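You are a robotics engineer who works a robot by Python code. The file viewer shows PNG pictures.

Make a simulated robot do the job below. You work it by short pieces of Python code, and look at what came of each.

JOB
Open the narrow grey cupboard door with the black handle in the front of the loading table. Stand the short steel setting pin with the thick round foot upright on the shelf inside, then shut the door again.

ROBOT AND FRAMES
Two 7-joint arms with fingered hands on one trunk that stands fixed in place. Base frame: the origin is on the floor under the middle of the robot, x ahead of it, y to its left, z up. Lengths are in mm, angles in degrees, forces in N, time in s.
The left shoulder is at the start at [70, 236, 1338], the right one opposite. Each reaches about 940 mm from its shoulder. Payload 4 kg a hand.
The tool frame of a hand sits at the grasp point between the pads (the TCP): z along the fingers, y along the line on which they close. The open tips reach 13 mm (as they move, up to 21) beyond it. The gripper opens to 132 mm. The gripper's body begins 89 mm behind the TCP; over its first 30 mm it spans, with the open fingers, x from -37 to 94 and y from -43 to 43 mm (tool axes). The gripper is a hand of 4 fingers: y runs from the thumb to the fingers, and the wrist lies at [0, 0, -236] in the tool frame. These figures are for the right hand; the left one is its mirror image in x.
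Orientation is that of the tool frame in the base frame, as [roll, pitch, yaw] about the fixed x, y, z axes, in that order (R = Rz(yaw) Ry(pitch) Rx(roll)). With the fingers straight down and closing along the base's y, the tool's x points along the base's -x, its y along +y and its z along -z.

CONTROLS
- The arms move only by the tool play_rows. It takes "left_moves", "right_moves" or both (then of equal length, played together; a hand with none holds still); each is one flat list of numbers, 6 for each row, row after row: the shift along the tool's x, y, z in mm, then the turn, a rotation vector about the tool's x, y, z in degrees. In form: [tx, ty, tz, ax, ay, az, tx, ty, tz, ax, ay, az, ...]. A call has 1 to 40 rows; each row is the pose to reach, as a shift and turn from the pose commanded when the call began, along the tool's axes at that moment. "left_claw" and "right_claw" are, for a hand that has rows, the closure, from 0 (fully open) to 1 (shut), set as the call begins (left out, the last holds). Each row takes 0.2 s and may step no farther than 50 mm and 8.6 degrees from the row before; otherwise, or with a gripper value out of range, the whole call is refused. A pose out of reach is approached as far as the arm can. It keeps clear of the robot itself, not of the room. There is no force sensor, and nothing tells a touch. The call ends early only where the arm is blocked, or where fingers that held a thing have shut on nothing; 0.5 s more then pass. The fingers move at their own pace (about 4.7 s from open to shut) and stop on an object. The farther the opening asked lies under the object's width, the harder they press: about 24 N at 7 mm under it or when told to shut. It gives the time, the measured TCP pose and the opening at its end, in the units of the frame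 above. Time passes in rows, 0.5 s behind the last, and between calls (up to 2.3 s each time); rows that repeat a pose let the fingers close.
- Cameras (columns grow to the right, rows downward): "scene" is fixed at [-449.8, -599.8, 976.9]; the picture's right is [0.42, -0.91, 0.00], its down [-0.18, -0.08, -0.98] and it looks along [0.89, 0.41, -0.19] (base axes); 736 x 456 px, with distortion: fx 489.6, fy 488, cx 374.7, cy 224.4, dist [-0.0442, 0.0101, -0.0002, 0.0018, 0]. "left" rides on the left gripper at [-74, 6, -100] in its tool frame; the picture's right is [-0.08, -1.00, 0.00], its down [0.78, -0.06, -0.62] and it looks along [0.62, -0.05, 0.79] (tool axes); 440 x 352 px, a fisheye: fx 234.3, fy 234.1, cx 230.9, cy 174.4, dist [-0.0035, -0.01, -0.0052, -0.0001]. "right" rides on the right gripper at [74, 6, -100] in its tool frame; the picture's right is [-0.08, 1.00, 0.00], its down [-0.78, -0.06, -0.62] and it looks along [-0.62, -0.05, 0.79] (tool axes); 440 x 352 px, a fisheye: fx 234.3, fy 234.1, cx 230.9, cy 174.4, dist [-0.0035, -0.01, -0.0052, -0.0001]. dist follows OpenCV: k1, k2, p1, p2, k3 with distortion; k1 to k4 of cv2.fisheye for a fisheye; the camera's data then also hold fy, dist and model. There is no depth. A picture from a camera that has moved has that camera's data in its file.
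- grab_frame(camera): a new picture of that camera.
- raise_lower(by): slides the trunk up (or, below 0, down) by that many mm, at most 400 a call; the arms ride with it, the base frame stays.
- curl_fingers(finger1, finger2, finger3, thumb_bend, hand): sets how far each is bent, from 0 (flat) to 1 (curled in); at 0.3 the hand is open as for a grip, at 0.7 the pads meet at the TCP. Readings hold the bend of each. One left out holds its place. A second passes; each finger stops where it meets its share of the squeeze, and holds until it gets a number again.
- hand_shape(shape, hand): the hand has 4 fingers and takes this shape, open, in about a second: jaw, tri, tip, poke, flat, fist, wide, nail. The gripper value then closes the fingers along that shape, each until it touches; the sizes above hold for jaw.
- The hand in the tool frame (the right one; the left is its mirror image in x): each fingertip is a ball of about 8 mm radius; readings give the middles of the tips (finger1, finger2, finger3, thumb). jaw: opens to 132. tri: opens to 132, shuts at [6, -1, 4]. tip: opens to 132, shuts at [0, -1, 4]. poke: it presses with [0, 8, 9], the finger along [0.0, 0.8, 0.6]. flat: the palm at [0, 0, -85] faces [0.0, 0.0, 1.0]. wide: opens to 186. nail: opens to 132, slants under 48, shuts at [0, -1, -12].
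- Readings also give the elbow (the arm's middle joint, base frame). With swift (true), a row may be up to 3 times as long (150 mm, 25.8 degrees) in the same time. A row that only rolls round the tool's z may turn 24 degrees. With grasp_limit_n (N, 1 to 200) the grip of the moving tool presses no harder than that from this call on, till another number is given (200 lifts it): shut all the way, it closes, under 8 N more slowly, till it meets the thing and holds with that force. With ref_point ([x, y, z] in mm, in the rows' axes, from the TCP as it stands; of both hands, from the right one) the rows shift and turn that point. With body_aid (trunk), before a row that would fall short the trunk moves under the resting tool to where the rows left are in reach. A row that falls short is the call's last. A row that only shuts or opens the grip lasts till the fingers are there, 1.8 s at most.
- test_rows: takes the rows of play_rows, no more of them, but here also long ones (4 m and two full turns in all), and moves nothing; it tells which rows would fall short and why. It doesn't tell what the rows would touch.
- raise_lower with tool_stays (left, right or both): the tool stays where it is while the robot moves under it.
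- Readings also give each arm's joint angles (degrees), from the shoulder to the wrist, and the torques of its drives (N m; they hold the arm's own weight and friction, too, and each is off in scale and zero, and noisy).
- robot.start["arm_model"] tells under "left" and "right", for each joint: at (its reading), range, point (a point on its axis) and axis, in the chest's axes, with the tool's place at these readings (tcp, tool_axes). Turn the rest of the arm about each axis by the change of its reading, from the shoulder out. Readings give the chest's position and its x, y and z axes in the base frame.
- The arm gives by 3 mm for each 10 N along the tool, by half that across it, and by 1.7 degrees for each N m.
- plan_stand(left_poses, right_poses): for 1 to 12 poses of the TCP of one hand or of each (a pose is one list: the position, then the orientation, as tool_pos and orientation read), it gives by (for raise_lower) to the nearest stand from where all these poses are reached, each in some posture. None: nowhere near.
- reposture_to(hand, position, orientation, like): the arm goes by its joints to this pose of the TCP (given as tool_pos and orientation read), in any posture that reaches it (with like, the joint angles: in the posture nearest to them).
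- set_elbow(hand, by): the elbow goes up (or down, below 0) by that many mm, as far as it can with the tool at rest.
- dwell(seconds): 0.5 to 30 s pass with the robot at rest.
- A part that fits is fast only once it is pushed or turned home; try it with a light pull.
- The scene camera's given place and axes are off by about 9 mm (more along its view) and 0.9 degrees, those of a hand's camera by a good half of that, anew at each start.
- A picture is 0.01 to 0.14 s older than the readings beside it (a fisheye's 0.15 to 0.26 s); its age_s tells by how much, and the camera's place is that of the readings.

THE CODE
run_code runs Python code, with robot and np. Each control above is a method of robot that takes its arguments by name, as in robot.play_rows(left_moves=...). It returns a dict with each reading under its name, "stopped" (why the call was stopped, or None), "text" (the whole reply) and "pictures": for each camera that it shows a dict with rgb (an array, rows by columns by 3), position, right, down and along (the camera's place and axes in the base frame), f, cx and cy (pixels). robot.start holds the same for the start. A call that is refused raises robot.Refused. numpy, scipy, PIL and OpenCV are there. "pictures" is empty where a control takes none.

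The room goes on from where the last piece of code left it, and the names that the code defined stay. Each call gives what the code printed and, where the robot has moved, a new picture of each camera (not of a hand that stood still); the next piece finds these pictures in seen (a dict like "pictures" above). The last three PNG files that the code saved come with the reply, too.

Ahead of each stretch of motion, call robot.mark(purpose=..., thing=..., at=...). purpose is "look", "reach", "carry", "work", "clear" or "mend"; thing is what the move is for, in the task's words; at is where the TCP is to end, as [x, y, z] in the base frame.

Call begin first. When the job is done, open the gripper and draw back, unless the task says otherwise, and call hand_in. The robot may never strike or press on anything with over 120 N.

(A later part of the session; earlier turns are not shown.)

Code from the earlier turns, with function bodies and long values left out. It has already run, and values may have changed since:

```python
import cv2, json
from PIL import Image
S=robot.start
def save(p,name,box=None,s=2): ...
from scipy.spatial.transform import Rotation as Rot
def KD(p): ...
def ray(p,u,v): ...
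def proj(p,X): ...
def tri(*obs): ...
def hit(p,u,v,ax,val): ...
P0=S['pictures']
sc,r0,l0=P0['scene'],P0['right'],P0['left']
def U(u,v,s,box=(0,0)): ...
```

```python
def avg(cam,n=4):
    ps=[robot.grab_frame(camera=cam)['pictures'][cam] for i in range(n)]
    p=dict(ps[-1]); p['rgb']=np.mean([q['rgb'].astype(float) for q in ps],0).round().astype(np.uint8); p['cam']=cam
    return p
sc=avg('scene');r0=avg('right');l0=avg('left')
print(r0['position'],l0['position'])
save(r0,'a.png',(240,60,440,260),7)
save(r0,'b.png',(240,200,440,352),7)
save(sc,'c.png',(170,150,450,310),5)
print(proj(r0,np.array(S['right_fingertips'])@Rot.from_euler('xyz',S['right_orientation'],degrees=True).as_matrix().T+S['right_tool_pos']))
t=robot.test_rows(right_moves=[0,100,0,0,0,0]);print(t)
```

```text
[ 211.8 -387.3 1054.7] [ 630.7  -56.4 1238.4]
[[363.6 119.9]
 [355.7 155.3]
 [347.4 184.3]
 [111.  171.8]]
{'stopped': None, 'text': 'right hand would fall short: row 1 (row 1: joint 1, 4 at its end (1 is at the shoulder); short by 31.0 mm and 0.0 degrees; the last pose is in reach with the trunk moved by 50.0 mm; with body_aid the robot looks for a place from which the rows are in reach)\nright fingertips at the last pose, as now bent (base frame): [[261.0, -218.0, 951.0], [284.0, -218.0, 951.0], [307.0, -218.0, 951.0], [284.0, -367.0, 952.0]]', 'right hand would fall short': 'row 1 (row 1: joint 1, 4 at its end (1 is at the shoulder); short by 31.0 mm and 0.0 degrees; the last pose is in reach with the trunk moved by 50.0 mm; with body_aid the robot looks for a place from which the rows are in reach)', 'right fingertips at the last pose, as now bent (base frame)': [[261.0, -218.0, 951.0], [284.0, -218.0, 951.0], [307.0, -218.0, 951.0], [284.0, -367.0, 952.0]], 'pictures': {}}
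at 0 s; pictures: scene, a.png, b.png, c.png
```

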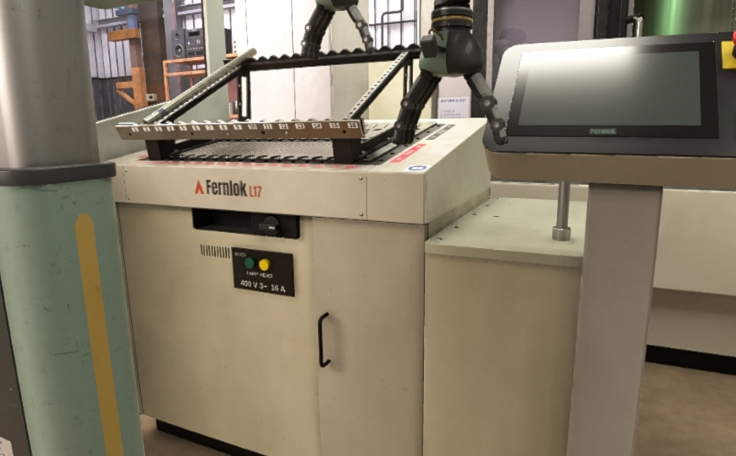

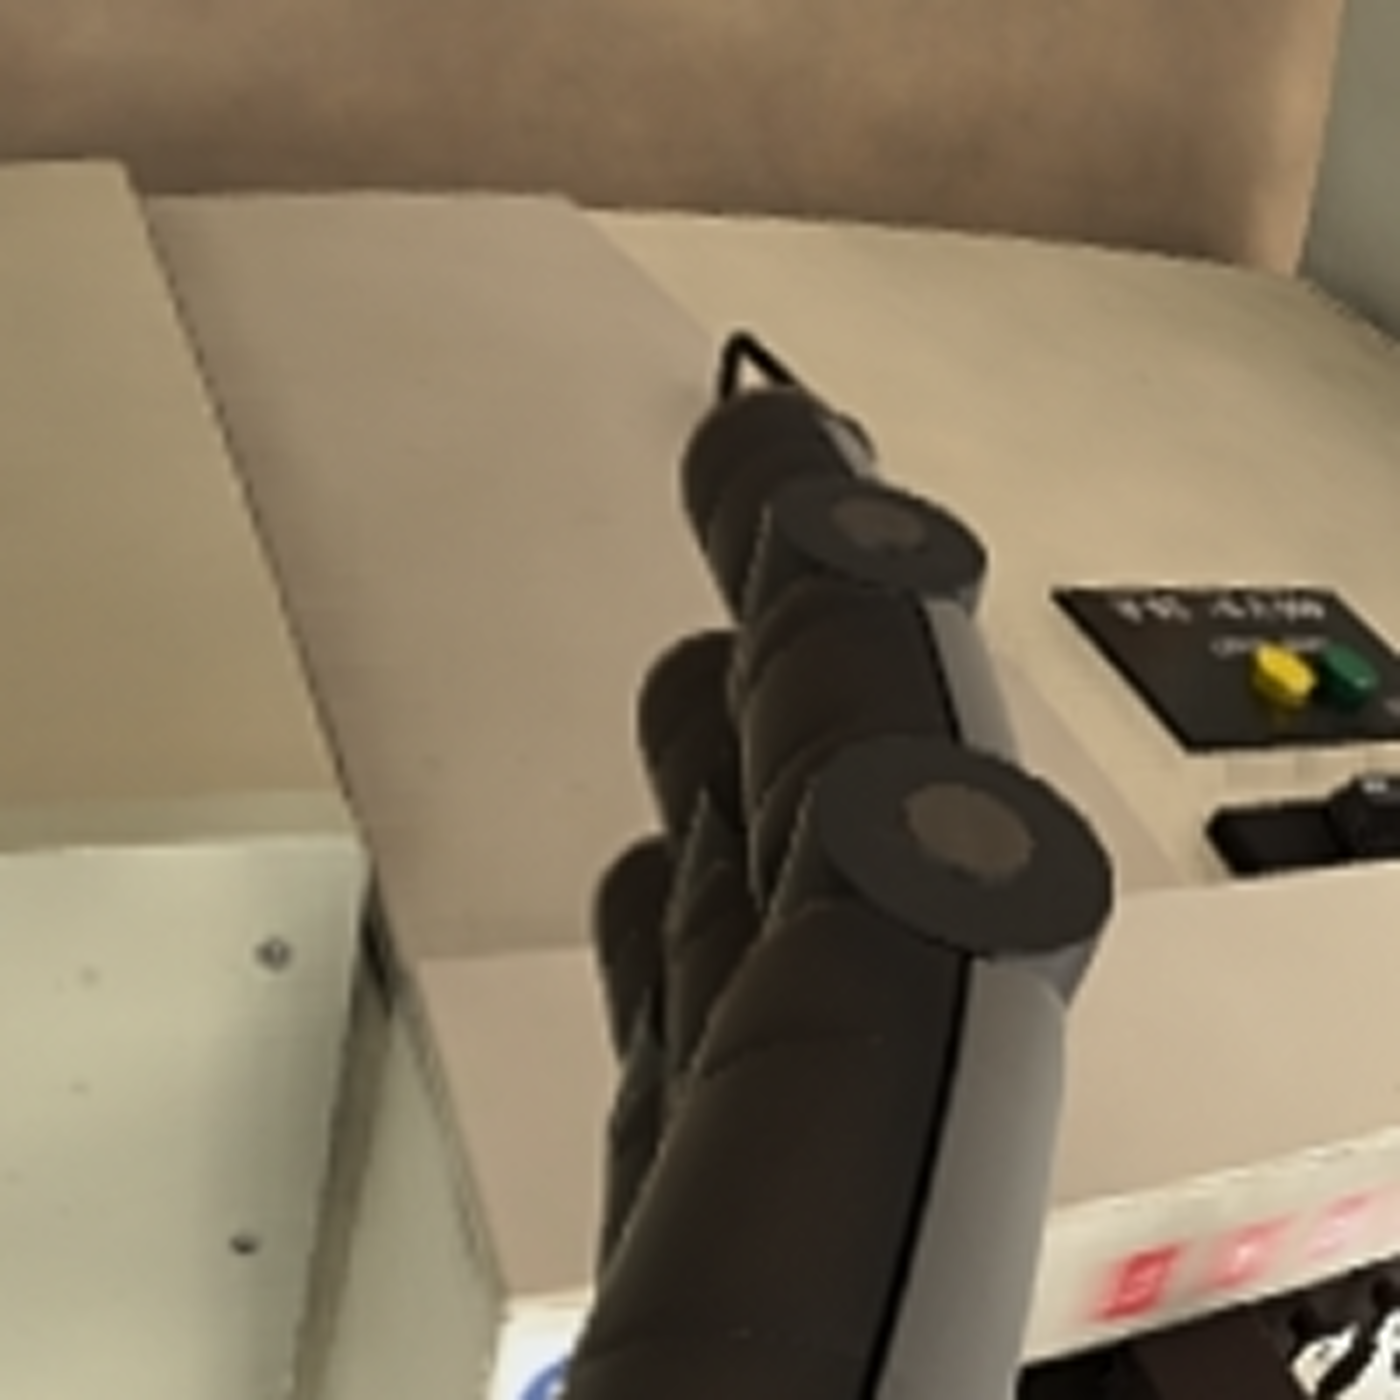

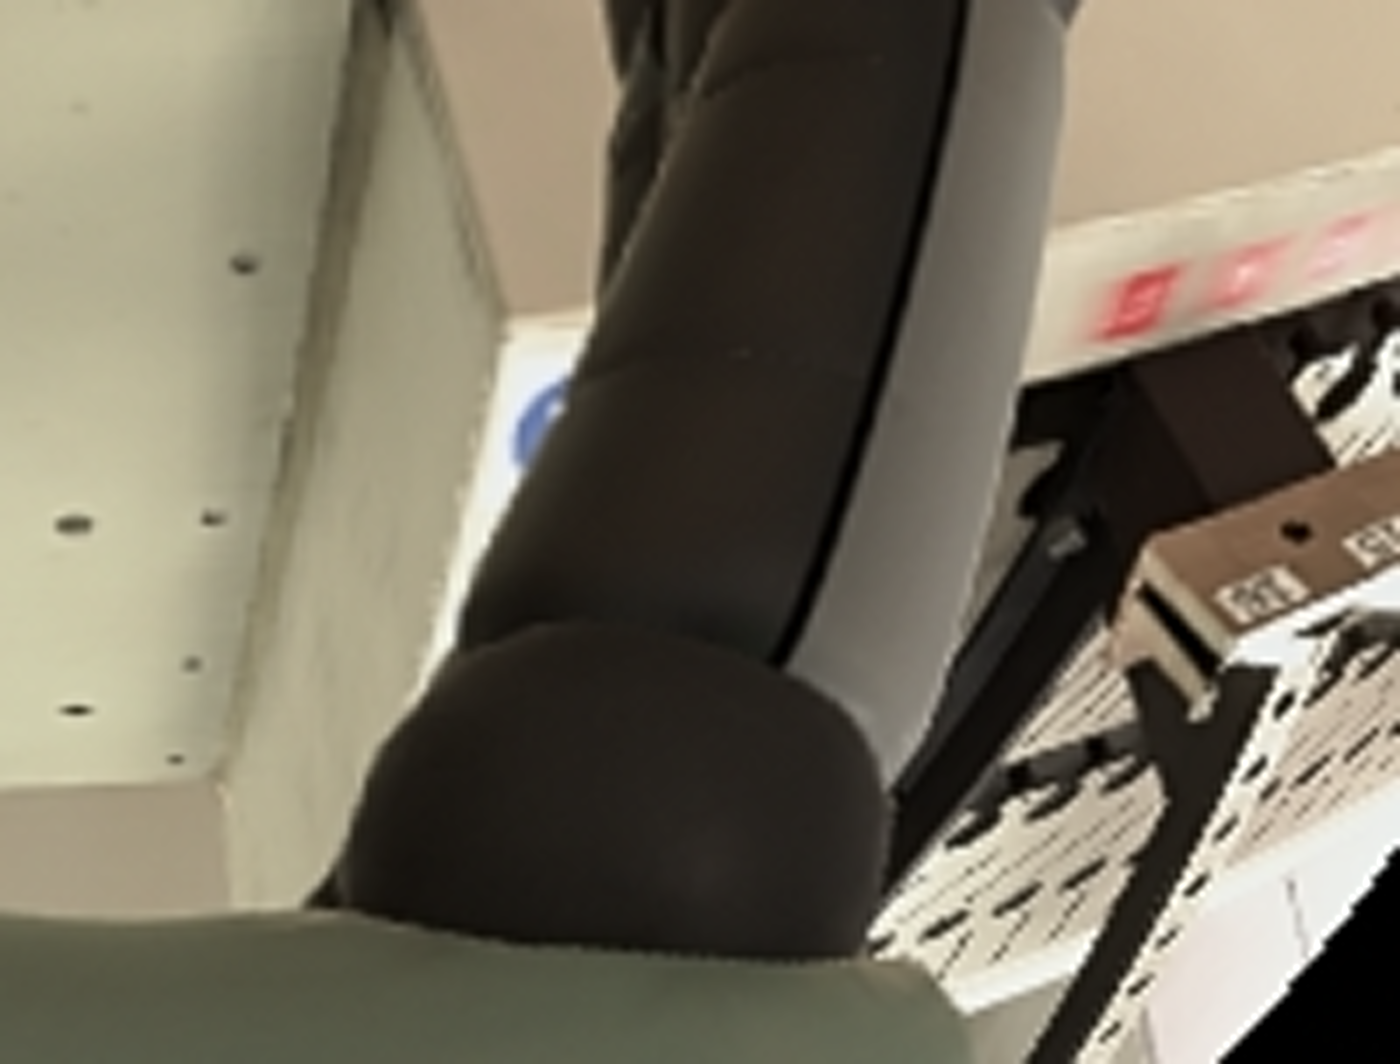

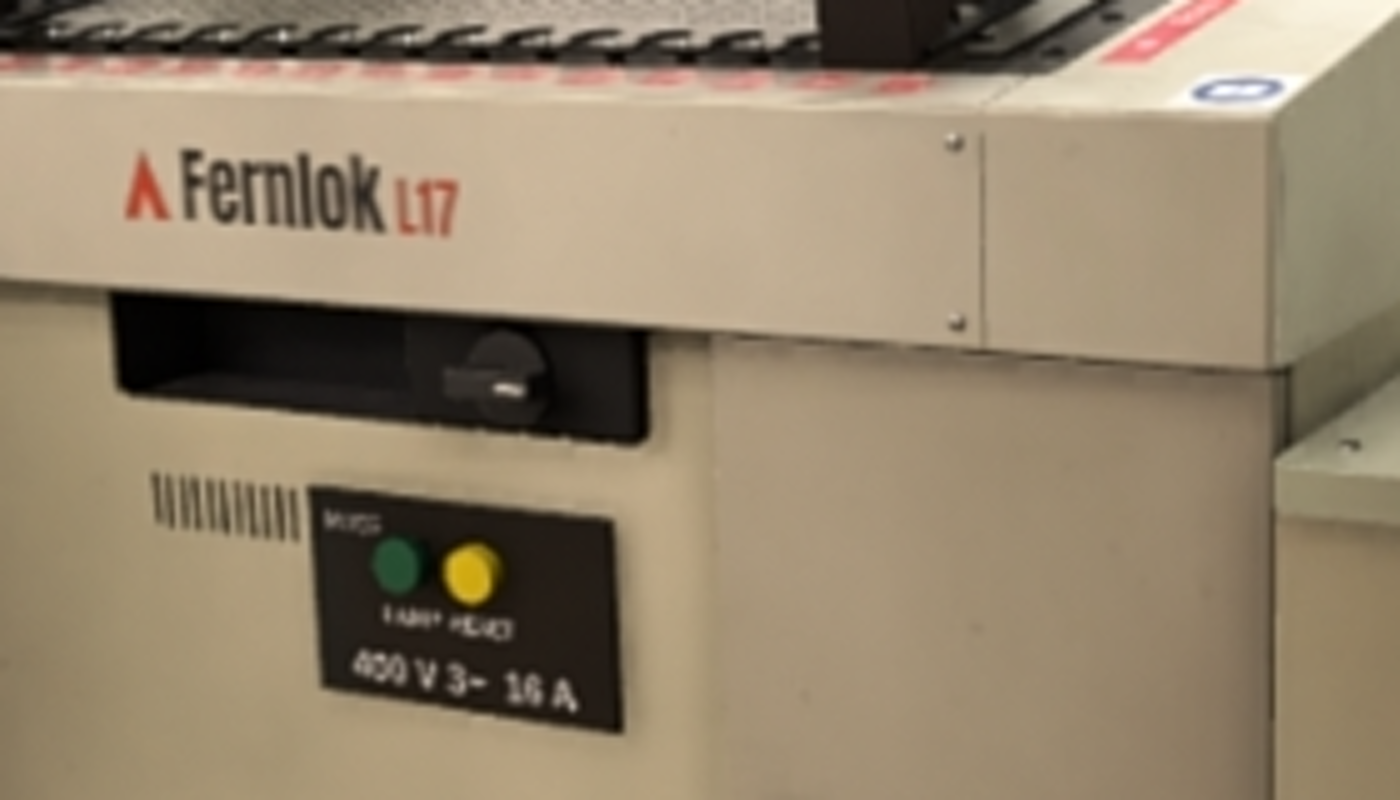

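```python
from scipy.optimize import least_squares
OBS=[]  # (pic,name,u,v,sigma)
def ob(p,s,box,sig=0.7,**k):
    for n,(u,v) in k.items(): OBS.append((p,n,*U(u,v,s,box),sig))
ob(r0,7,(240,60),pLR=(1052,590),pLL=(1333,589),pUR=(1188,752),s1=(273,953),s2=(243,1243),bandR=(415,960),topc=(508,1303),lowc=(365,838),dTL=(1190,885))
ob(r0,7,(240,60),1.5,hB=(738,342))
ob(r0,7,(240,200),s3=(213,518),s4=(191,664),s5=(175,760),h1=(74,524),h2=(76,710),rh=(1296,530),l16=(1260,598),r16=(1143,305))
ob(r0,6,(0,150),logo=(135,452),bez=(778,452))
ob(sc,5,(170,150),pLR=(623,733),pLL=(323,687),pUR=(613,519),bandR=(1272,368),topc=(1272,118),lowc=(1279,464),dTL=(712,335),r16=(905,84),blue=(1237,90),redL=(1100,62),redR=(1152,63),k1=(1055,53),k2=(1113,17))
ob(sc,5,(400,120),s1=(200,597),s2=(283,537),s3=(372,472),s4=(434,428),s5=(487,392),h1=(481,482),h2=(548,418),logo=(1015,56),foot=(808,568))
ob(sc,6,(290,0),rh=(325,791),l16=(375,751))
ob(sc,6,(290,0),1.5,bez=(1290,812))
ob(sc,4,(270,200),1.5,hB=(209,661))
ob(l0,3,(0,0),blue=(1027,314),topc=(1047,362),redL=(918,219),redR=(961,227),k1=(872,184),k2=(900,50))
ob(l0,6,(340,20),foot=(463,334))
def Rof(r,h): return Rot.from_euler('xyz',r[h+'_orientation'],degrees=True).as_matrix()
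def tips(r,h): return np.array(r[h+'_fingertips'])@Rof(r,h).T+r[h+'_tool_pos']
KN={}
for h in 'left','right':
    for i,t in enumerate(tips(S,h)): KN[h[0]+'t%d'%i]=t
ob(sc,6,(290,0),1.5,rt3=(1262,838),rt0=(648,837),rt2=(715,833),lt3=(478,293),lt0=(145,335))
ob(r0,7,(240,60),5,rt0=(765,470),rt1=(718,710),rt2=(660,905))
ob(r0,6,(0,150),5,rt3=(648,155))
ob(l0,3,(0,0),5,lt3=(1040,482),lt0=(250,322),lt1=(275,430),lt2=(302,523))
ob(l0,3,(0,0),2,rt3=(1173,668))
def corr(p,D=None):
    D=DEL if D is None else D
    d=D[p['cam']];M=np.stack([p['right'],p['down'],p['along']],1)
    M2=M@Rot.from_rotvec(d[3:],degrees=True).as_matrix()
    q=dict(p);q['position']=p['position']+M@d[:3];q['right'],q['down'],q['along']=M2.T
    return q
DEL={c:np.zeros(6) for c in ('scene','right','left')}
def CON(L):
    r=[]
    for a,b in [('s1','s2'),('s2','s3'),('s3','s4'),('s4','s5'),('s3','h1'),('h1','h2'),('s1','lowc'),('pLR','pLL'),('dTL','bandR'),('redL','redR')]: r.append((L[a][2]-L[b][2])/1.)
    for a,b in [('pLR','pUR'),('topc','bandR')]: r+=list((L[a][:2]-L[b][:2])/1.)
    return r
def BA():
    global DEL,LM
    names=sorted({o[1] for o in OBS if o[1] not in KN and sum(q[1]==o[1] for q in OBS)>1})
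    x0=np.concatenate([DEL[c] for c in DEL]+[tri(*[(corr(o[0]),o[2],o[3]) for o in OBS if o[1]==n])[0] for n in names])
    pics={}
    for o in OBS:
        if o[1] in names or o[1] in KN: pics.setdefault(id(o[0]),[]).append(o)
    def un(x):
        D={c:x[6*i:6*i+6] for i,c in enumerate(DEL)};L=dict(KN);L.update({n:x[18+3*i:21+3*i] for i,n in enumerate(names)});return D,L
    def f(x,show=False):
        D,L=un(x);r=[]
        for os_ in pics.values():
            e=proj(corr(os_[0][0],D),[L[o[1]] for o in os_])-np.array([o[2:4] for o in os_])
            if show: print(os_[0][0]['cam'],{o[1]:tuple(float(a) for a in ee.round(1)) for o,ee in zip(os_,e) if np.abs(ee).max()>1.2})
            r+=list((e/np.array([[o[4]] for o in os_])).ravel())
        for c in D:
            k=1 if c=='scene' else .55
            r+=list(D[c][:3]/(np.array([6,6,9])*k))+list(D[c][3:]/(.6*k))
        return np.array(r+CON(L))
    s=least_squares(f,x0,loss='soft_l1',f_scale=2);f(s.x,True);DEL,LM=un(s.x)
    print({c:[round(float(a),2) for a in d] for c,d in DEL.items()})
    return names
for n in BA(): print(n,LM[n])
```

```text
right {'dTL': (2.2, -0.2), 'rt0': (3.4, -0.5), 'rt1': (2.8, -0.6), 'rt2': (3.5, -0.5)}
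scene {'dTL': (1.5, -0.4)}
left {'lt3': (1.2, 1.3), 'lt0': (2.0, 2.6), 'lt1': (1.7, 2.5), 'lt2': (1.0, 2.7)}
{'scene': [-1.03, 4.9, 9.77, -0.3, 0.31, 0.7], 'right': [4.03, -2.1, -5.38, 0.21, 0.27, -0.2], 'left': [5.76, 5.09, 5.44, 0.04, 0.04, -0.01]}
bandR [ 484.  -286.6  773.6]
bez [ 328.8 -466.8  954.8]
blue [ 514.4 -261.1  884.6]
dTL [484.2 -27.9 772.8]
foot [ 603.3 -543.3  750.2]
h1 [ 820.1 -370.8  738.1]
h2 [1040.6 -370.   738.2]
hB [466.5 -46.1 421.5]
k1 [ 572.6 -154.1  894. ]
k2 [ 642.3 -154.3  906.4]
l16 [ 502.5 -119.7  973.3]
logo [ 331.9 -603.6  960.8]
lowc [ 473.8 -293.   738.2]
pLL [511.4 238.6 562.4]
pLR [513.5  53.7 562.3]
pUR [513.7  53.6 671.4]
r16 [ 511.2 -109.2  884.4]
redL [ 558.  -181.9  891.4]
redR [ 558.1 -206.1  891.4]
rh [506.  -97.6 959.4]
s1 [ 511.9 -313.3  738.3]
s2 [ 642.8 -313.6  738.3]
s3 [ 823.9 -313.1  738.2]
s4 [ 984.4 -313.4  738.1]
s5 [1137.4 -315.2  738.1]
topc [ 483.8 -287.   876.8]
at 0 s; pictures: none, as the robot has not moved
```

```python
C,R0,L0=corr(sc),corr(r0),corr(l0)
for x in (490,496,502):
  print(x,'door left',hit(C,*U(712,400,5,(170,150)),0,x),hit(C,*U(203,1000,4,(270,200)),0,x),hit(R0,*U(563,196,7,(240,60)),0,x),hit(R0,*U(1150,838,7,(240,60)),0,x))
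  print('   right',hit(C,*U(1287,400,5,(170,150)),0,x),hit(R0,*U(385,930,7,(240,60)),0,x),'feet',hit(C,*U(231,456,4,(270,200)),0,x),hit(C,*U(238,644,4,(270,200)),0,x))
print('bar',[hit(C,*U(u,v,4,(270,200)),0,465) for u,v in [(200,487),(203,560),(207,655)]])
print('panel side in left cam')
for u,v in [(288,957),(283,1137),(598,932),(598,1165)]: print(hit(L0,*U(u,v,6,(340,20)),1,-436))
print('panel left edge scene')
for u,v in [(968,280),(1008,108),(1030,90),(985,303),(995,357)]: print(hit(C,*U(u,v,2),1,-436),hit(C,*U(u,v,2),1,-456))
print('panel left edge right cam')
for u,v in [(1030,450),(1060,1040),(1150,420),(1180,1040)]: print(hit(R0,*U(u,v,6,(0,150)),1,-436))
print('bezel top',hit(C,*U(1043,101,2),1,-467))
print('rack',[hit(C,*U(u,v,2),1,-135) for u,v in [(722,240),(722,275),(838,92)]],hit(C,*U(232,252,2),0,495))
print('guard',hit(R0,*U(1298,272,7,(240,60)),2,0),hit(R0,*U(1340,5,7,(240,60)),2,0),hit(L0,*U(0,615,3),2,0),hit(L0,*U(40,655,3),2,0))
print('table left',hit(C,*U(232,405,2),0,513),hit(C,*U(283,828,2),0,513))
for z in (100,150,200): print('base',z,[hit(R0,*U(u,v,3),2,z) for u,v in [(915,108),(1075,122),(950,78),(1088,92)]])
print('post',[hit(R0,*U(u,v,3),2,10) for u,v in [(498,200),(560,192),(568,240)]])
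print('pin',[hit(C,*U(u,v,5,(400,120)),0,603) for u,v in [(761,570),(854,570),(790,420),(845,420),(822,305),(808,540),(806,597)]])
print('column',[hit(L0,*U(u,v,3),2,880) for u,v in [(480,850),(688,865)]],[hit(C,*U(u,v,2),1,-90) for u,v in [(228,345)]])
```

```text
490 door left [490.  -19.1 740. ] [490.  -17.3 169.3] [490.  -26.6 130.4] [490.  -29.4 743.8]
   right [ 490.  -292.1  761.1] [ 490.  -288.7  755.6] feet [490.  -52.  541.9] [490.  -52.3 422.6]
496 door left [496.  -15.4 738.5] [496.  -13.6 164.1] [496.  -19.  110.7] [496.  -21.9 737.1]
   right [ 496.  -290.1  759.7] [ 496.  -286.7  749.2] feet [496.  -48.5 539.1] [496.  -48.8 419.1]
502 door left [502.  -11.7 737. ] [502.   -9.9 159. ] [502.  -11.5  91.1] [502.  -14.4 730.5]
   right [ 502.  -288.2  758.4] [ 502.  -284.7  742.8] feet [502.  -45.  536.4] [502.  -45.3 415.5]
bar [array([465. , -45.4, 531.1]), array([465. , -45.5, 486. ]), array([465. , -45.7, 426. ])]
panel side in left cam
[ 370.9 -436.   895. ]
[ 321.4 -436.   940.8]
[ 475.6 -436.  1012.9]
[ 427.8 -436.  1060. ]
panel left edge scene
[ 325.  -436.   947.4] [ 228.6 -456.   950.3]
[ 474.  -436.  1093.9] [ 359.  -456.  1078.3]
[ 594.1 -436.  1126. ] [ 464.  -456.  1106.4]
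[ 396.9 -436.   926.1] [ 291.5 -456.   931.6]
[ 453.  -436.   874.7] [ 340.5 -456.   886.7]
panel left edge right cam
[ 335.  -436.   949.1]
[ 381.1 -436.  1010.1]
[ 384.  -436.   901.1]
[ 451.4 -436.   989.4]
bezel top [ 466.2 -467.  1096.8]
rack [array([ 513.6, -135. ,  983.4]), array([ 512.3, -135. ,  946.6]), array([ 885.3, -135. , 1185. ])] [495.  599.7 981.9]
guard [534.9 756.6   0. ] [287.8 750.7   0. ] [-1069.   2810.9     0. ] [-1280.8  2640.      0. ]
table left [513.  657.7 764.2] [513.  661.2  79.2]
base 100 [array([272.1, -93.1, 100. ]), array([267.7, 154. , 100. ]), array([225.3, -43.3, 100. ]), array([218.1, 173.8, 100. ])]
base 150 [array([ 268.7, -108.2,  150. ]), array([264.6, 126. , 150. ]), array([224.4, -61. , 150. ]), array([217.6, 144.8, 150. ])]
base 200 [array([ 265.3, -123.3,  200. ]), array([261.4,  98. , 200. ]), array([223.4, -78.8, 200. ]), array([217. , 115.7, 200. ])]
post [array([ 383.3, -689.6,   10. ]), array([ 384.7, -593.3,   10. ]), array([ 461.9, -591.4,   10. ])]
pin [array([ 603. , -525.1,  748. ]), array([ 603. , -561. ,  750.8]), array([ 603. , -532.7,  811.3]), array([ 603. , -553.7,  812.4]), array([ 603. , -542.2,  858.7]), array([ 603. , -542.6,  762. ]), array([ 603. , -543.3,  738. ])]
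column [array([-176.7,  135.3,  880. ]), array([-171.7, -118.2,  880. ])] [array([-55.3, -90. , 922.1])]
at 0 s; pictures: none, as the robot has not moved
```

```python
AM=S['arm_model'];CH0=np.array(S['chest position']);CA=np.array(S['chest axes']).T
def rod(a,t):
    K=np.array([[0,-a[2],a[1]],[a[2],0,-a[0]],[-a[1],a[0],0]]);return np.eye(3)+np.sin(t)*K+(1-np.cos(t))*K@K
MM={h:{k:np.array(v,float) for k,v in AM[h].items()} for h in AM}
for h in MM: MM[h]['axis']/=np.linalg.norm(MM[h]['axis'],axis=1)[:,None]
def fk(h,q,dz=0):
    m=MM[h];R=CA.copy();t=CH0+[0,0,dz];P=[];A=[]
    for i in range(7):
        p=R@m['point'][i]+t;P.append(p);A.append(R@m['axis'][i])
        R=R@rod(m['axis'][i],np.radians(q[i]-m['at'][i]));t=p-R@m['point'][i]
    return R@m['tcp']+t,R@m['tool_axes'].T,np.array(P),np.array(A)
def ori(yaw,tilt,roll=0):
    # camera (tool +x) on top, fingers pointing along yaw, tilted down
    y,t=np.radians([yaw,tilt]);z=np.array([np.cos(y)*np.cos(t),np.sin(y)*np.cos(t),-np.sin(t)]);yy=np.array([np.sin(y),-np.cos(y),0])
    return np.stack([np.cross(yy,z),yy,z],1)@rod([0,0,1],np.radians(roll))
def rv(R): return Rot.from_matrix(R).as_rotvec()
def ik(h,q,p,R,dz=0,n=40,mid=0.):
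    q=np.array(q,float);lo,hi=MM[h]['range'].T
    for it in range(n):
        t,Rc,P,A=fk(h,q,dz);e=np.r_[p-t,300*rv(R@Rc.T)]
        if np.linalg.norm(e)<.2 and (it>0): break
        J=np.r_[np.cross(A,t-P).T,300*A.T];e=e*min(1,80/np.linalg.norm(e))
        w=np.ones(7)
        for k in range(3):
            Jw=J*w;Jp=Jw.T@np.linalg.inv(Jw@Jw.T+25*np.eye(6));dq=np.degrees(Jp@e)
            if mid and it==0: 
                u=(2*q-lo-hi)/(hi-lo);dq+=w*((np.eye(7)-Jp@Jw)@(-mid*u**3*w))
            bad=((q+dq>hi)&(q>hi-.01))|((q+dq<lo)&(q<lo+.01))
            if not bad.any(): break
            w[bad]=0
        q=np.clip(q+dq,lo,hi)
    t,Rc,P,A=fk(h,q,dz)
    return q,np.linalg.norm(np.r_[p-t,300*rv(R@Rc.T)])
def box(lo,hi): lo,hi=np.array(lo,float),np.array(hi,float);return ((lo+hi)/2,np.eye(3),(hi-lo)/2)
OB={'table':box([513,-287,0],[1200,660,775]),'band':box([484,-287,773],[1200,660,885]),'low':box([474,-660,0],[1160,-293,738]),'post':box([383,-700,0],[470,-590,950]),
 'panel':(np.array([433,-650,1015.]),rod([0,1,0],np.radians(-48.3)),np.array([135,214,35.])),'rack':box([490,-145,880],[560,610,990]),
 'rack2':(np.array([700,230,1060.]),rod([0,1,0],np.radians(-28)),np.array([230,380,30.])),'guard':box([100,745,0],[1200,770,950]),'base':box([-300,-280,0],[267,280,200])}
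HG=np.array([501.,-287,0])
def doorbox(a):
    R=rod([0,0,1],np.radians(a));return (HG+R@[7,137,0]+[0,0,432],R,np.array([8,138,338.]))
def sdf(b,X):
    d=np.abs((X-b[0])@b[1])-b[2];return np.linalg.norm(np.maximum(d,0),axis=1)+np.minimum(d.max(1),0)
def spheres(h,q,dz,w=60):
    t,R,P,A=fk(h,q,dz);sx=1 if h=='right' else -1;X=[];r=[];n=[]
    for nm,a,b,rr in (('up',P[1],P[3],62),('fore',P[3],P[4],52),('wr',P[4],P[5],50)):
        for s in np.linspace(0,1,7): X.append(a+(b-a)*s);r.append(rr);n.append(nm)
    for nm,c,rr in [('hand',[0,0,-190],40),('hand',[0,0,-155],38),('hand',[0,0,-115],50),('cam',[74*sx,6,-108],27),('fing',[23,w/2+8,4],10),('fing',[-23,w/2+8,4],10),('thumb',[0,-w/2-9,4],10),('fing',[25,w/2+10,-45],15),('fing',[-25,w/2+10,-45],15),('thumb',[0,-w/2-10,-45],15)]:
        X.append(t+R@c);r.append(rr);n.append(nm)
    return np.array(X),np.array(r),n
def clr(h,q,dz,door=0,w=60,skip=()):
    X,r,n=spheres(h,q,dz,w);o=dict(OB);o['door']=doorbox(door);best=(1e9,)
    m=np.array([1e4 if k in skip else 0 for k in n])
    for k,b in o.items():
        d=sdf(b,X)-r+m;i=d.argmin()
        if d[i]<best[0]: best=(round(float(d[i])),n[i],k)
    return best
rng=np.random.default_rng(0)
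def marg(h,q): lo,hi=MM[h]['range'].T;return float(np.minimum(q-lo,hi-q).min())
def sols(h,p,R,dz,N=25):
    lo,hi=MM[h]['range'].T;out=[]
    for i in range(N):
        q,e=ik(h,lo+(hi-lo)*(.15+.7*rng.random(7)),np.array(p,float),R,dz,60)
        if e<1: out.append(q)
    return sorted(out,key=lambda q:fk(h,q,dz)[2][3][2])
def show(h,p,R,dz,door=0,k=5):
    s=sols(h,p,R,dz)
    for i in sorted(set(np.linspace(0,len(s)-1,k).astype(int))) if s else []:
        q=s[i];print('   ',q.round(),'elb',fk(h,q,dz)[2][3].round(),'m',round(marg(h,q)),clr(h,q,dz,door,skip=('fing','thumb')))
print(fk('right',S['right_joint angles'])[0],S['right_tool_pos'])
for dz in (-150,-250):
    print('== dz',dz)
    print('handle');show('right',[470,-46,480],ori(5,30),dz)
    print('open');show('right',[257,-300,480],ori(70,30),dz,85)
    for yw in (-45,-60):
        print('pin',yw);show('right',[603,-543,840],ori(yw,30),dz,85)
    print('shelf');show('right',[590,-140,530],ori(0,30),dz,85)
```

```text
[ 281.7 -391.3  956.4] [285.3, -393.1, 954.2]
== dz -150
handle
    [  3.   5. -64.  52.  45.  -7. 128.] elb [  99. -238.  840.] m 28 (59, 'cam', 'door')
    [-12. -11. -16.  59.  15.  12.  86.] elb [  30. -163.  849.] m 12 (59, 'cam', 'door')
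    [  34.    5. -139.   51.   46.  -57. -172.] elb [ 245. -244.  887.] m 0 (59, 'cam', 'door')
    [  36.    4. -142.   52.   45.  -59. -168.] elb [ 252. -241.  890.] m 4 (59, 'cam', 'door')
    [  38.    3. -147.   53.   40.  -62. -161.] elb [ 264. -235.  898.] m 0 (59, 'cam', 'door')
open
    [  17.   -3.  109.   53.  -27. -107.  -51.] elb [ 163. -248.  852.] m 8 (28, 'fore', 'door')
    [  6.  33. -25.  19. -75.  37.  39.] elb [ 128. -414.  894.] m 9 (62, 'cam', 'door')
    [ -1.  37. -27.  34. -65.  40.  52.] elb [  92. -433.  901.] m 19 (62, 'cam', 'door')
    [  14.   47. -108.   48.   42.   48.  142.] elb [ 123. -471.  936.] m 30 (62, 'cam', 'door')
    [  9.  50. -90.  54.  20.  51. 124.] elb [ 106. -484.  945.] m 48 (62, 'cam', 'door')
pin -45
    [ 10.   3.  16. 103.  41. -49.  72.] elb [ 161. -260.  852.] m 26 (-6, 'wr', 'panel')
    [  5.  24.  -2. 103.  43. -59.  98.] elb [ 126. -378.  874.] m 41 (-7, 'wr', 'panel')
    [ 27. -21.  44. 104.  29. -39.  44.] elb [ 238. -129.  901.] m 2 (-6, 'wr', 'panel')
    [ 11.  61. -30. 105.   9. -71. 169.] elb [ 130. -532. 1014.] m 3 (-51, 'fore', 'panel')
    [-65. 141.  13. 103. -42. -51. -74.] elb [ 332. -448. 1275.] m 1 (-7, 'wr', 'panel')
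pin -60
    [ 24. -11.  23.  95.  56. -31.  56.] elb [ 234. -184.  884.] m 12 (25, 'fore', 'band')
    [ 29.  51. -53.  94.  63. -84. 130.] elb [ 202. -490.  989.] m 21 (-39, 'fore', 'panel')
    [  42.   56.  -50.   93.  -66.  -84. -114.] elb [ 227. -512. 1044.] m 18 (-53, 'fore', 'panel')
    [  95.   47. -128.   91.  -76.  -55.  -66.] elb [ 324. -474. 1190.] m 8 (-6, 'fore', 'panel')
    [ 104.   38. -147.   92.  -69.  -45.  -57.] elb [ 351. -438. 1229.] m 0 (14, 'fore', 'panel')
shelf
    [  1.   4. -29.  62.  23.  -6. 107.] elb [ 105. -245.  841.] m 27 (-47, 'cam', 'table')
    [ -2. -10.  -2.  64.   6.  -1.  82.] elb [  86. -174.  845.] m 13 (-47, 'cam', 'table')
    [ -1. -19.  15.  64.  -5.  -1.  66.] elb [  92. -130.  856.] m 4 (-47, 'cam', 'table')
    [  32.   20. -103.   58.   41.  -37.  166.] elb [ 241. -328.  898.] m 6 (-47, 'cam', 'table')
    [  49.   15. -136.   60.   33.  -53. -160.] elb [ 311. -308.  947.] m 11 (-47, 'cam', 'table')
== dz -250
handle
    [-16.   3. -37.  85.  31. -10.  94.] elb [  -2. -235.  746.] m 26 (59, 'cam', 'door')
    [  8.  19. -79.  81.  56. -29. 123.] elb [ 122. -320.  753.] m 28 (59, 'cam', 'door')
    [-25. -19.  -8.  87.   6.  -3.  69.] elb [ -41. -120.  778.] m 4 (59, 'cam', 'door')
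    [  37.   16. -126.   78.   68.  -56.  151.] elb [ 258. -309.  804.] m 16 (59, 'cam', 'door')
    [  49.    9. -146.   79.   64.  -71.  172.] elb [ 313. -274.  841.] m 0 (59, 'cam', 'door')
open
    [-23.  30.  19.  69. -84.   9.  61.] elb [ -19. -417.  803.] m 0 (62, 'cam', 'door')
    [-28.  45.  -3.  77. -60.  28.  74.] elb [ -18. -480.  855.] m 24 (62, 'cam', 'door')
    [-19.  64. -42.  84. -17.  40. 100.] elb [  37. -539.  919.] m 47 (62, 'cam', 'door')
    [ -8.  68. -61.  84.  -3.  41. 109.] elb [  63. -548.  932.] m 58 (62, 'cam', 'door')
    [  23.   69. -108.   83.   25.   39.  126.] elb [ 122. -548.  942.] m 39 (62, 'cam', 'door')
pin -45
    [ 20.   8.   9. 109.  65. -61.  51.] elb [ 214. -291.  775.] m 19 (-31, 'up', 'door')
    [ 12.  37. -10. 110.  55. -76.  94.] elb [ 158. -443.  821.] m 29 (-7, 'wr', 'panel')
    [  8.  46.  -8. 113.  28. -79. 126.] elb [ 133. -482.  849.] m 31 (-28, 'fore', 'panel')
    [  32.   67.  -29.  109.  -63.  -73. -133.] elb [ 172. -550.  976.] m 21 (-55, 'fore', 'panel')
    [116. -16. 142. 113.  -6. -31. -33.] elb [ 384. -158. 1216.] m 5 (-6, 'wr', 'panel')
pin -60
    [ 29.   5.   4.  99.  84. -47.  45.] elb [ 264. -268.  800.] m 0 (-32, 'up', 'door')
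    [ 36. -16.  28. 103.  64. -31.  33.] elb [ 292. -153.  832.] m 7 (16, 'fore', 'band')
    [ 29.  59. -40. 106.  29. -95. 151.] elb [ 187. -523.  928.] m 20 (-49, 'fore', 'panel')
    [ 116.   44. -143.  100.  -79.  -42.  -61.] elb [ 316. -464. 1182.] m 4 (4, 'fore', 'panel')
    [-57. 147.  20. 102. -68. -34. -55.] elb [ 334. -416. 1226.] m 0 (31, 'fore', 'panel')
shelf
    [ -4.   9. -29.  87.  25. -23. 101.] elb [  70. -274.  741.] m 32 (-47, 'cam', 'table')
    [-10. -23.   9.  89.  -1. -17.  66.] elb [  47. -105.  765.] m 0 (-47, 'cam', 'table')
    [  52.   29. -122.   85.   43.  -56.  172.] elb [ 307. -382.  878.] m 0 (-59, 'fore', 'door')
    [  62.   24. -138.   86.   37.  -63. -169.] elb [ 347. -358.  916.] m 3 (-51, 'fore', 'door')
    [  68.   20. -146.   87.   29.  -66. -155.] elb [ 369. -337.  940.] m 1 (-47, 'cam', 'table')
at 0 s; pictures: none, as the robot has not moved
```

```python
for dz in (-80,0,80):
    print('== dz',dz)
    for yw,tl in ((-55,20),(-65,20),(-65,28)):
        print('pin',yw,tl);show('right',[603,-543,845],ori(yw,tl),dz,85,k=7)
```

```text
== dz -80
pin -55 20
    [  8.  12.  -4.  86.  55. -32.  95.] elb [ 147. -308.  925.] m 29 (10, 'wr', 'band')
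    [  9.  21. -14.  85.  60. -39. 103.] elb [ 148. -351.  938.] m 24 (12, 'wr', 'band')
    [ 22. -22.  44.  90.  23. -11.  59.] elb [ 214. -124.  960.] m 1 (17, 'wr', 'band')
    [ 45.  56. -91.  88.  46. -79. 172.] elb [ 225. -508. 1104.] m 0 (-40, 'fore', 'panel')
    [  59.   59. -103.   91.    6.  -82. -149.] elb [ 241. -519. 1148.] m 23 (-38, 'fore', 'panel')
    [ 82. -18. 143.  89. -37. -17.   1.] elb [ 398. -144. 1186.] m 4 (18, 'wr', 'band')
    [  88.   33. -147.   83.  -68.  -60.  -52.] elb [ 369. -411. 1223.] m 0 (22, 'fore', 'panel')
pin -65 20
    [ 16.   5.  -1.  77.  65. -26.  89.] elb [ 195. -267.  934.] m 19 (-19, 'fore', 'band')
    [ 24. -18.  34.  82.  41.  -5.  66.] elb [ 228. -146.  960.] m 5 (5, 'wr', 'band')
    [ 27. -22.  44.  83.  35.  -2.  60.] elb [ 242. -123.  976.] m 1 (7, 'wr', 'band')
    [ 47.  51. -90.  81.  46. -89. 172.] elb [ 249. -485. 1092.] m 0 (-25, 'fore', 'panel')
    [  51.   53.  -82.   84.  -30.  -89. -124.] elb [ 255. -494. 1116.] m 26 (-34, 'fore', 'panel')
    [ 83. -18. 146.  83. -38.  -3.  -1.] elb [ 400. -146. 1191.] m 1 (8, 'wr', 'band')
    [  86.   26. -147.   74.  -77.  -47.  -42.] elb [ 388. -370. 1209.] m 0 (18, 'wr', 'band')
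pin -65 28
    [ 21.  -7.  19.  82.  56. -24.  72.] elb [ 220. -201.  945.] m 16 (26, 'fore', 'band')
    [ 30. -21.  42.  85.  42. -12.  57.] elb [ 254. -131.  981.] m 2 (39, 'wr', 'band')
    [ 32.  46. -63.  82.  59. -82. 144.] elb [ 220. -469. 1046.] m 25 (-20, 'fore', 'panel')
    [  50.   52.  -70.   82.  -57.  -83. -107.] elb [ 258. -491. 1114.] m 27 (-38, 'fore', 'panel')
    [ 84. -22. 135.  88. -20.  -3.   3.] elb [ 395. -124. 1201.] m 1 (45, 'wr', 'band')
    [ 89. -16. 147.  87. -29.  -5.  -5.] elb [ 408. -156. 1227.] m 0 (45, 'wr', 'band')
    [  92.   30. -147.   79.  -70.  -42.  -50.] elb [ 379. -395. 1240.] m 0 (35, 'fore', 'panel')
== dz 0
pin -55 20
    [ 10.   2.  10.  72.  44. -15.  96.] elb [ 159. -252. 1001.] m 25 (18, 'wr', 'band')
    [ 11.  -3.  17.  73.  39. -11.  90.] elb [ 166. -228. 1003.] m 20 (20, 'wr', 'band')
    [ 15. -11.  31.  75.  30.  -5.  78.] elb [ 184. -185. 1012.] m 12 (23, 'wr', 'band')
    [ 30.  44. -74.  70.  53. -65. 161.] elb [ 210. -456. 1107.] m 11 (-11, 'fore', 'panel')
    [  44.   50.  -96.   74.   33.  -75. -169.] elb [ 241. -480. 1157.] m 3 (-22, 'fore', 'panel')
    [  57.   50. -110.   77.    1.  -77. -134.] elb [ 270. -483. 1196.] m 37 (-25, 'fore', 'panel')
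    [  76.   28. -147.   69.  -58.  -58.  -56.] elb [ 370. -383. 1238.] m 0 (35, 'wr', 'band')
pin -65 20
    [ 18.   3.   3.  61.  58. -16. 101.] elb [ 204. -254. 1016.] m 26 (-4, 'wr', 'band')
    [ 22. -11.  30.  66.  43.   1.  81.] elb [ 222. -183. 1029.] m 12 (9, 'wr', 'band')
    [ 27. -18.  47.  68.  31.   7.  69.] elb [ 242. -149. 1047.] m 5 (13, 'wr', 'band')
    [  41.   44.  -88.   68.   33.  -81. -172.] elb [ 251. -454. 1135.] m 0 (-12, 'fore', 'panel')
    [  55.   44.  -97.   68.  -32.  -81. -110.] elb [ 290. -452. 1177.] m 34 (-11, 'fore', 'panel')
    [ 71. -13. 146.  66. -43.   1.  -2.] elb [ 384. -176. 1200.] m 1 (8, 'wr', 'band')
    [  74.   20. -147.   57.  -68.  -46.  -48.] elb [ 380. -341. 1219.] m 0 (18, 'wr', 'band')
pin -65 28
    [ 20.  -5.  19.  69.  51. -17.  85.] elb [ 215. -214. 1022.] m 18 (34, 'wr', 'band')
    [ 21.  -8.  25.  69.  48. -14.  82.] elb [ 221. -199. 1026.] m 15 (36, 'wr', 'band')
    [  35.   47.  -71.   74.   20.  -79. -170.] elb [ 228. -469. 1133.] m 2 (-19, 'fore', 'panel')
    [  41.   49.  -76.   75.   -3.  -80. -148.] elb [ 240. -478. 1153.] m 24 (-22, 'fore', 'panel')
    [  50.   48.  -84.   73.  -30.  -78. -121.] elb [ 266. -473. 1175.] m 37 (-23, 'fore', 'panel')
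    [  63.   42. -104.   68.  -54.  -69.  -89.] elb [ 313. -447. 1205.] m 30 (-6, 'fore', 'panel')
    [  79.   25. -147.   65.  -62.  -42.  -53.] elb [ 381. -368. 1253.] m 0 (48, 'wr', 'band')
== dz 80
pin -55 20
    [ 16.   1.  14.  51.  39.  -0. 103.] elb [ 194. -248. 1092.] m 24 (26, 'wr', 'band')
    [18. -5. 29. 54. 31.  6. 90.] elb [ 202. -220. 1095.] m 18 (29, 'wr', 'band')
    [20. -9. 39. 55. 24.  9. 81.] elb [ 211. -202. 1101.] m 14 (30, 'wr', 'band')
    [ 17.  19. -30.  46.  52. -27. 138.] elb [ 194. -332. 1107.] m 32 (28, 'wr', 'band')
    [  37.   38.  -92.   54.   31.  -65. -164.] elb [ 245. -425. 1183.] m 8 (-4, 'fore', 'panel')
    [  43.   39. -102.   56.   17.  -69. -147.] elb [ 263. -432. 1204.] m 25 (-9, 'fore', 'panel')
    [  62.   21. -147.   48.  -47.  -53.  -63.] elb [ 350. -345. 1242.] m 0 (35, 'wr', 'band')
pin -65 20
    [ 27.  -2.  20.  36.  49.   7. 105.] elb [ 253. -236. 1121.] m 21 (12, 'wr', 'band')
    [29. -8. 42. 43. 35. 18. 85.] elb [ 257. -207. 1125.] m 15 (17, 'wr', 'band')
    [ 28.  20. -55.  33.  53. -49. 159.] elb [ 243. -328. 1130.] m 13 (9, 'wr', 'band')
    [ 35. -15.  70.  48.  13.  24.  60.] elb [ 275. -177. 1142.] m 8 (18, 'wr', 'band')
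    [  36.   31.  -84.   45.   29.  -70. -165.] elb [ 257. -390. 1167.] m 7 (18, 'wr', 'band')
    [  46.   34.  -98.   49.   -6.  -74. -128.] elb [ 286. -403. 1201.] m 41 (11, 'fore', 'panel')
    [  55.   25. -117.   40.  -41.  -63.  -87.] elb [ 328. -359. 1219.] m 30 (18, 'wr', 'band')
pin -65 28
    [ 23.  -0.  15.  46.  48. -10. 103.] elb [ 234. -242. 1110.] m 23 (40, 'wr', 'band')
    [24. -3. 22. 48. 46. -5. 97.] elb [ 238. -230. 1112.] m 20 (43, 'wr', 'band')
    [28. -9. 40. 51. 37.  4. 83.] elb [ 251. -200. 1122.] m 14 (46, 'wr', 'band')
    [ 28.  31. -61.  51.  37. -63. 172.] elb [ 230. -393. 1151.] m 0 (23, 'fore', 'panel')
    [  32.   36.  -71.   54.   25.  -68. -171.] elb [ 239. -414. 1170.] m 1 (10, 'fore', 'panel')
    [  47.   38.  -92.   55.  -17.  -69. -124.] elb [ 283. -426. 1218.] m 46 (0, 'fore', 'panel')
    [  65.   18. -147.   44.  -53.  -37.  -59.] elb [ 363. -329. 1253.] m 0 (48, 'wr', 'band')
at 0 s; pictures: none, as the robot has not moved
```

```python
from scipy.interpolate import CubicSpline, PchipInterpolator
CMD={h:(np.array(S[h+'_tool_pos']),Rof(S,h)) for h in ('left','right')}
last=S
def rows(h,poses):
    p0,Rr=CMD[h];return [round(float(a),3) for p,R in poses for a in np.r_[Rr.T@(np.array(p)-p0),np.degrees(rv(Rr.T@R))]]
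def steps(h,poses):
    ps=[CMD[h]]+list(poses)
    return round(max(np.linalg.norm(np.array(a[0])-b[0]) for a,b in zip(ps,ps[1:])),1),round(max(np.degrees(np.linalg.norm(rv(a[1].T@b[1]))) for a,b in zip(ps,ps[1:])),1)
def ease(n,a=.25):
    t=(np.arange(n)+.5)/n;v=np.minimum(1,np.minimum(t,1-t)/a);return np.cumsum(v)/v.sum()
def line(A,B,n):
    w=rv(A[1].T@B[1]);return [(np.array(A[0])+(np.array(B[0])-A[0])*s,A[1]@Rot.from_rotvec(w*s).as_matrix()) for s in ease(n)]
def DZ(): return last['chest position'][2]-CH0[2]
def sim(h,poses,q=None,dz=None,door=0,w=60,mid=0,ev=3,skip=()):
    q=np.array(last[h+'_joint angles']) if q is None else q;dz=DZ() if dz is None else dz
    for i,(p,R) in enumerate(poses):
        q,e=ik(h,q,np.array(p),R,dz,mid=mid);c=clr(h,q,dz,door[i] if np.ndim(door) else door,w,skip)
        if i%ev==0 or i==len(poses)-1: print(i,np.round(p),q.round(),'e',round(e),'elb',fk(h,q,dz)[2][3].round(),c)
    return q
q0=np.array(S['right_joint angles'])
T1=(np.array([320,-110,790.]),ori(12,25))
q1,e=ik('right',[-25,20,-30,100,0,-10,90],*T1,0);print(q1,e)
N=32
off=CMD['right'][0]-fk('right',q0)[0]
PR=[]
for s in ease(N,.2):
    t,R,_,_=fk('right',q0+(q1-q0)*s);PR.append((t+off*(1-s),Rot.from_matrix(R).as_matrix()))
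print(steps('right',PR));sim('right',PR,w=132,ev=2)
PL=line(CMD['left'],([300,280,1140],rod([0,0,1],np.radians(0))@CMD['left'][1]),N)
print(steps('left',PL));sim('left',PL,w=132)
print(robot.test_rows(right_moves=rows('right',PR),left_moves=rows('left',PL))['text'])
```

```text
[-45.1  14.1 -27.3 109.5  19.5   3.1  89. ] 0.11203061116580494
(np.float64(22.3), np.float64(7.3))
0 [ 285. -391.  953.] [-39.  85.  25. 137. -83. -13.  44.] e 0 elb [  81. -583. 1307.] (24, 'thumb', 'panel')
2 [ 284. -378.  944.] [-39.  84.  23. 137. -80. -13.  46.] e 0 elb [  75. -582. 1299.] (28, 'thumb', 'panel')
4 [ 282. -352.  927.] [-40.  81.  21. 135. -74. -12.  48.] e 0 elb [  62. -580. 1284.] (39, 'thumb', 'panel')
6 [ 283. -314.  907.] [-40.  76.  17. 133. -67. -10.  51.] e 0 elb [  43. -575. 1260.] (60, 'thumb', 'panel')
8 [ 289. -277.  891.] [-40.  69.  12. 131. -60.  -9.  55.] e 0 elb [  18. -563. 1228.] (76, 'hand', 'panel')
10 [ 297. -245.  878.] [-39.  61.   9. 129. -55.  -8.  58.] e 0 elb [  -9. -543. 1193.] (88, 'hand', 'panel')
12 [ 308. -218.  868.] [-40.  53.   7. 127. -49.  -8.  60.] e 0 elb [ -37. -517. 1161.] (95, 'wr', 'panel')
14 [ 319. -196.  859.] [-41.  45.   5. 124. -44.  -7.  63.] e 0 elb [ -64. -486. 1134.] (84, 'fing', 'band')
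16 [ 328. -178.  850.] [-42.  37.   4. 122. -39.  -6.  65.] e 0 elb [ -90. -449. 1112.] (76, 'fing', 'band')
18 [ 336. -165.  840.] [-43.  30.   2. 120. -34.  -5.  67.] e 0 elb [-113. -408. 1096.] (74, 'fing', 'band')
20 [ 340. -154.  830.] [-44.  22.   1. 118. -29.  -4.  69.] e 0 elb [-134. -364. 1085.] (77, 'fing', 'band')
22 [ 341. -143.  819.] [-46.  14.  -0. 115. -24.  -2.  70.] e 0 elb [-151. -318. 1080.] (80, 'fing', 'band')
24 [ 337. -133.  808.] [-48.   6.  -2. 113. -19.  -0.  72.] e 0 elb [-165. -271. 1081.] (91, 'fing', 'band')
26 [ 330. -123.  798.] [-49.  -1.  -3. 112. -15.   2.  73.] e 0 elb [-174. -227. 1088.] (105, 'fing', 'band')
28 [ 324. -115.  793.] [-51.  -6.  -4. 110. -12.   3.  74.] e 0 elb [-178. -198. 1095.] (118, 'fing', 'band')
30 [ 320. -111.  790.] [-51.  -8.  -4. 110. -11.   4.  74.] e 0 elb [-180. -183. 1099.] (125, 'fing', 'band')
31 [ 320. -110.  790.] [-52.  -9.  -4. 110. -10.   4.  74.] e 0 elb [-180. -182. 1100.] (126, 'fing', 'band')
(np.float64(17.8), np.float64(0.0))
0 [ 557.  -61. 1138.] [ 112.   -5. -105.   67.  -84.   26. -109.] e 0 elb [ 391.  176. 1458.] (81, 'fing', 'rack2')
3 [ 547.  -47. 1138.] [ 112.   -1. -103.   73.  -84.   25. -107.] e 0 elb [ 394.  197. 1460.] (86, 'fing', 'rack2')
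6 [ 525.  -18. 1138.] [ 112.    6. -101.   84.  -84.   22. -103.] e 0 elb [ 395.  238. 1462.] (97, 'fing', 'rack2')
9 [ 493.   24. 1138.] [112.  14. -99.  97. -84.  21. -97.] e 0 elb [ 390.  291. 1464.] (112, 'fing', 'rack2')
12 [ 461.   66. 1138.] [113.  23. -98. 110. -84.  21. -93.] e 0 elb [ 377.  340. 1465.] (127, 'fing', 'rack2')
15 [ 429.  109. 1139.] [115.  31. -97. 120. -84.  21. -91.] e 0 elb [ 357.  387. 1465.] (140, 'fing', 'rack')
18 [ 397.  152. 1139.] [117.  39. -98. 130. -84.  22. -90.] e 0 elb [ 329.  431. 1464.] (151, 'fing', 'rack')
21 [ 364.  195. 1139.] [120.  48. -99. 138. -84.  24. -90.] e 0 elb [ 292.  473. 1462.] (168, 'fing', 'rack')
24 [ 333.  236. 1140.] [ 127.   57. -104.  144.  -84.   26.  -94.] e 6 elb [ 247.  509. 1461.] (185, 'fing', 'rack')
27 [ 311.  266. 1140.] [ 135.   62. -113.  144.  -84.   28. -101.] e 22 elb [ 211.  528. 1463.] (193, 'fing', 'rack')
30 [ 301.  279. 1140.] [ 141.   64. -119.  144.  -84.   29. -104.] e 28 elb [ 193.  536. 1464.] (197, 'fing', 'rack')
31 [ 300.  280. 1140.] [ 141.   64. -120.  144.  -84.   29. -105.] e 28 elb [ 191.  537. 1464.] (197, 'fing', 'rack')
left hand would fall short: row 25, 26, 27, 28, 29, 30, 31, 32 (row 25: joint 4, 5 at its end (1 is at the shoulder); short by 15.0 mm and 0.0 degrees; the last pose is in reach with the trunk moved by -150.0 mm; with body_aid the robot looks for a place from which the rows are in reach)
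left fingertips at the last pose, as now bent (base frame): [[321.0, 356.0, 1136.0], [298.0, 356.0, 1136.0], [275.0, 356.0, 1136.0], [298.0, 206.0, 1137.0]]
right fingertips at the last pose, as now bent (base frame): [[348.0, -178.0, 811.0], [339.0, -180.0, 790.0], [329.0, -182.0, 769.0], [307.0, -35.0, 790.0]]
at 0 s; pictures: scene
```

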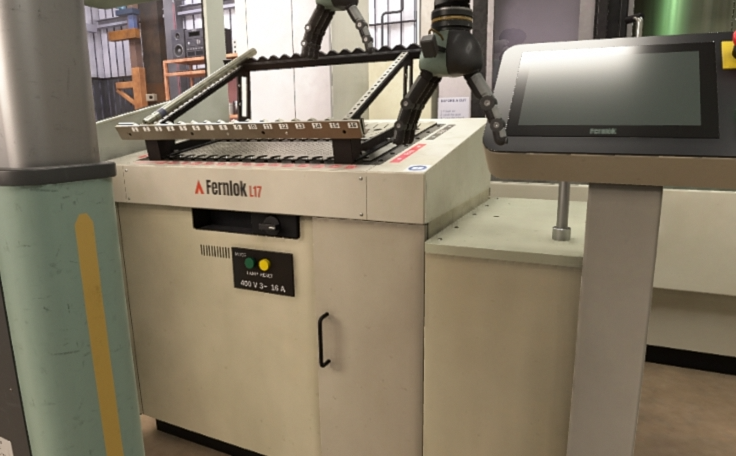

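```python
def rep(r,hs=('right',)):
    global last;last=r
    print('t',r['time_s'],'stopped',r['stopped'],'chest',r['chest position'])
    for h in hs: print(h,r[h+'_tool_pos'],'cmd',CMD[h][0],'dang',np.degrees(rv(CMD[h][1].T@Rof(r,h))),'w',r[h+'_gripper_width'],'\n  q',r[h+'_joint angles'],'elb',r[h+'_elbow'],'\n  tq',r[h+'_joint torques'],'\n  tips',r[h+'_fingertips'],r[h+'_bend'])
def play(right=None,left=None,**k):
    a={}
    if right: a['right_moves']=rows('right',right)
    if left: a['left_moves']=rows('left',left)
    r=robot.play_rows(**a,**k)
    for h,ps in (('right',right),('left',left)):
        if ps: CMD[h]=(np.array(ps[-1][0],float),ps[-1][1])
    rep(r,[h for h,ps in (('right',right),('left',left)) if ps])
    if r['stopped'] or 'short' in r['text']: print(r['text'])
    return r
def test(ps,h='right'):
    t=robot.test_rows(**{h+'_moves':rows(h,ps)})['text'];print(steps(h,ps),t);return 'fall short' not in t
def trunk(by):
    r=robot.raise_lower(by=by)
    for h in CMD: CMD[h]=(CMD[h][0]+[0,0,by],CMD[h][1])
    rep(r,('right','left'));return r
T1=(np.array([335,-85,780.]),ori(10,25))
q1,e=ik('right',[-25,20,-30,100,0,-10,90],*T1,0)
N=30;PR=[]
for s in ease(N,.2):
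    t,R,_,_=fk('right',q0+(q1-q0)*s);PR.append((t+off*(1-s),Rot.from_matrix(R).as_matrix()))
PR[-1]=T1
PL=line(CMD['left'],([300,320,1070],CMD['left'][1]),N)
sim('left',PL,w=132,ev=5)
if test(PR) and test(PL,'left'):
    robot.mark(purpose='reach',thing='black handle of the cupboard door',at=[470,-46,480])
    r=play(PR,PL,right_claw=0.55);print(r['text'])
    r1=avg('right');sc1=avg('scene');l1=avg('left');S1=last
```

```text
0 [ 557.  -61. 1137.] [ 112.   -5. -105.   67.  -84.   26. -109.] e 0 elb [ 392.  176. 1458.] (81, 'fing', 'rack2')
5 [ 530.  -21. 1130.] [ 111.    5. -102.   82.  -83.   22. -103.] e 0 elb [ 397.  233. 1458.] (88, 'fing', 'rack2')
10 [ 475.   61. 1116.] [110.  21. -99. 106. -83.  18. -95.] e 0 elb [ 386.  333. 1448.] (101, 'fing', 'rack2')
15 [ 417.  146. 1101.] [110.  37. -99. 126. -84.  15. -92.] e 0 elb [ 348.  422. 1435.] (108, 'fing', 'rack')
20 [ 360.  231. 1086.] [ 113.   55. -103.  140.  -84.   13.  -96.] e 0 elb [ 278.  503. 1420.] (131, 'fing', 'rack')
25 [ 312.  302. 1073.] [ 126.   71. -119.  144.  -84.   13. -109.] e 16 elb [ 193.  554. 1409.] (152, 'fing', 'rack2')
29 [ 300.  320. 1070.] [ 135.   74. -129.  144.  -84.   12. -114.] e 20 elb [ 166.  563. 1406.] (157, 'fing', 'rack2')
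(np.float64(23.6), np.float64(8.0)) every row is in reach
right fingertips at the last pose, as now bent (base frame): [[361.0, -154.0, 800.0], [351.0, -156.0, 780.0], [342.0, -158.0, 759.0], [325.0, -9.0, 780.0]]
(np.float64(20.7), np.float64(0.0)) left hand would fall short: row 23, 24, 25, 26, 27, 28, 29, 30 (row 23: joint 4, 5 at its end (1 is at the shoulder); short by 10.0 mm and 0.0 degrees; the last pose is in reach with the trunk moved by 100.0 mm; with body_aid the robot looks for a place from which the rows are in reach)
left fingertips at the last pose, as now bent (base frame): [[321.0, 396.0, 1066.0], [298.0, 396.0, 1066.0], [275.0, 396.0, 1065.0], [298.0, 246.0, 1067.0]]
at 0 s; pictures: scene
```

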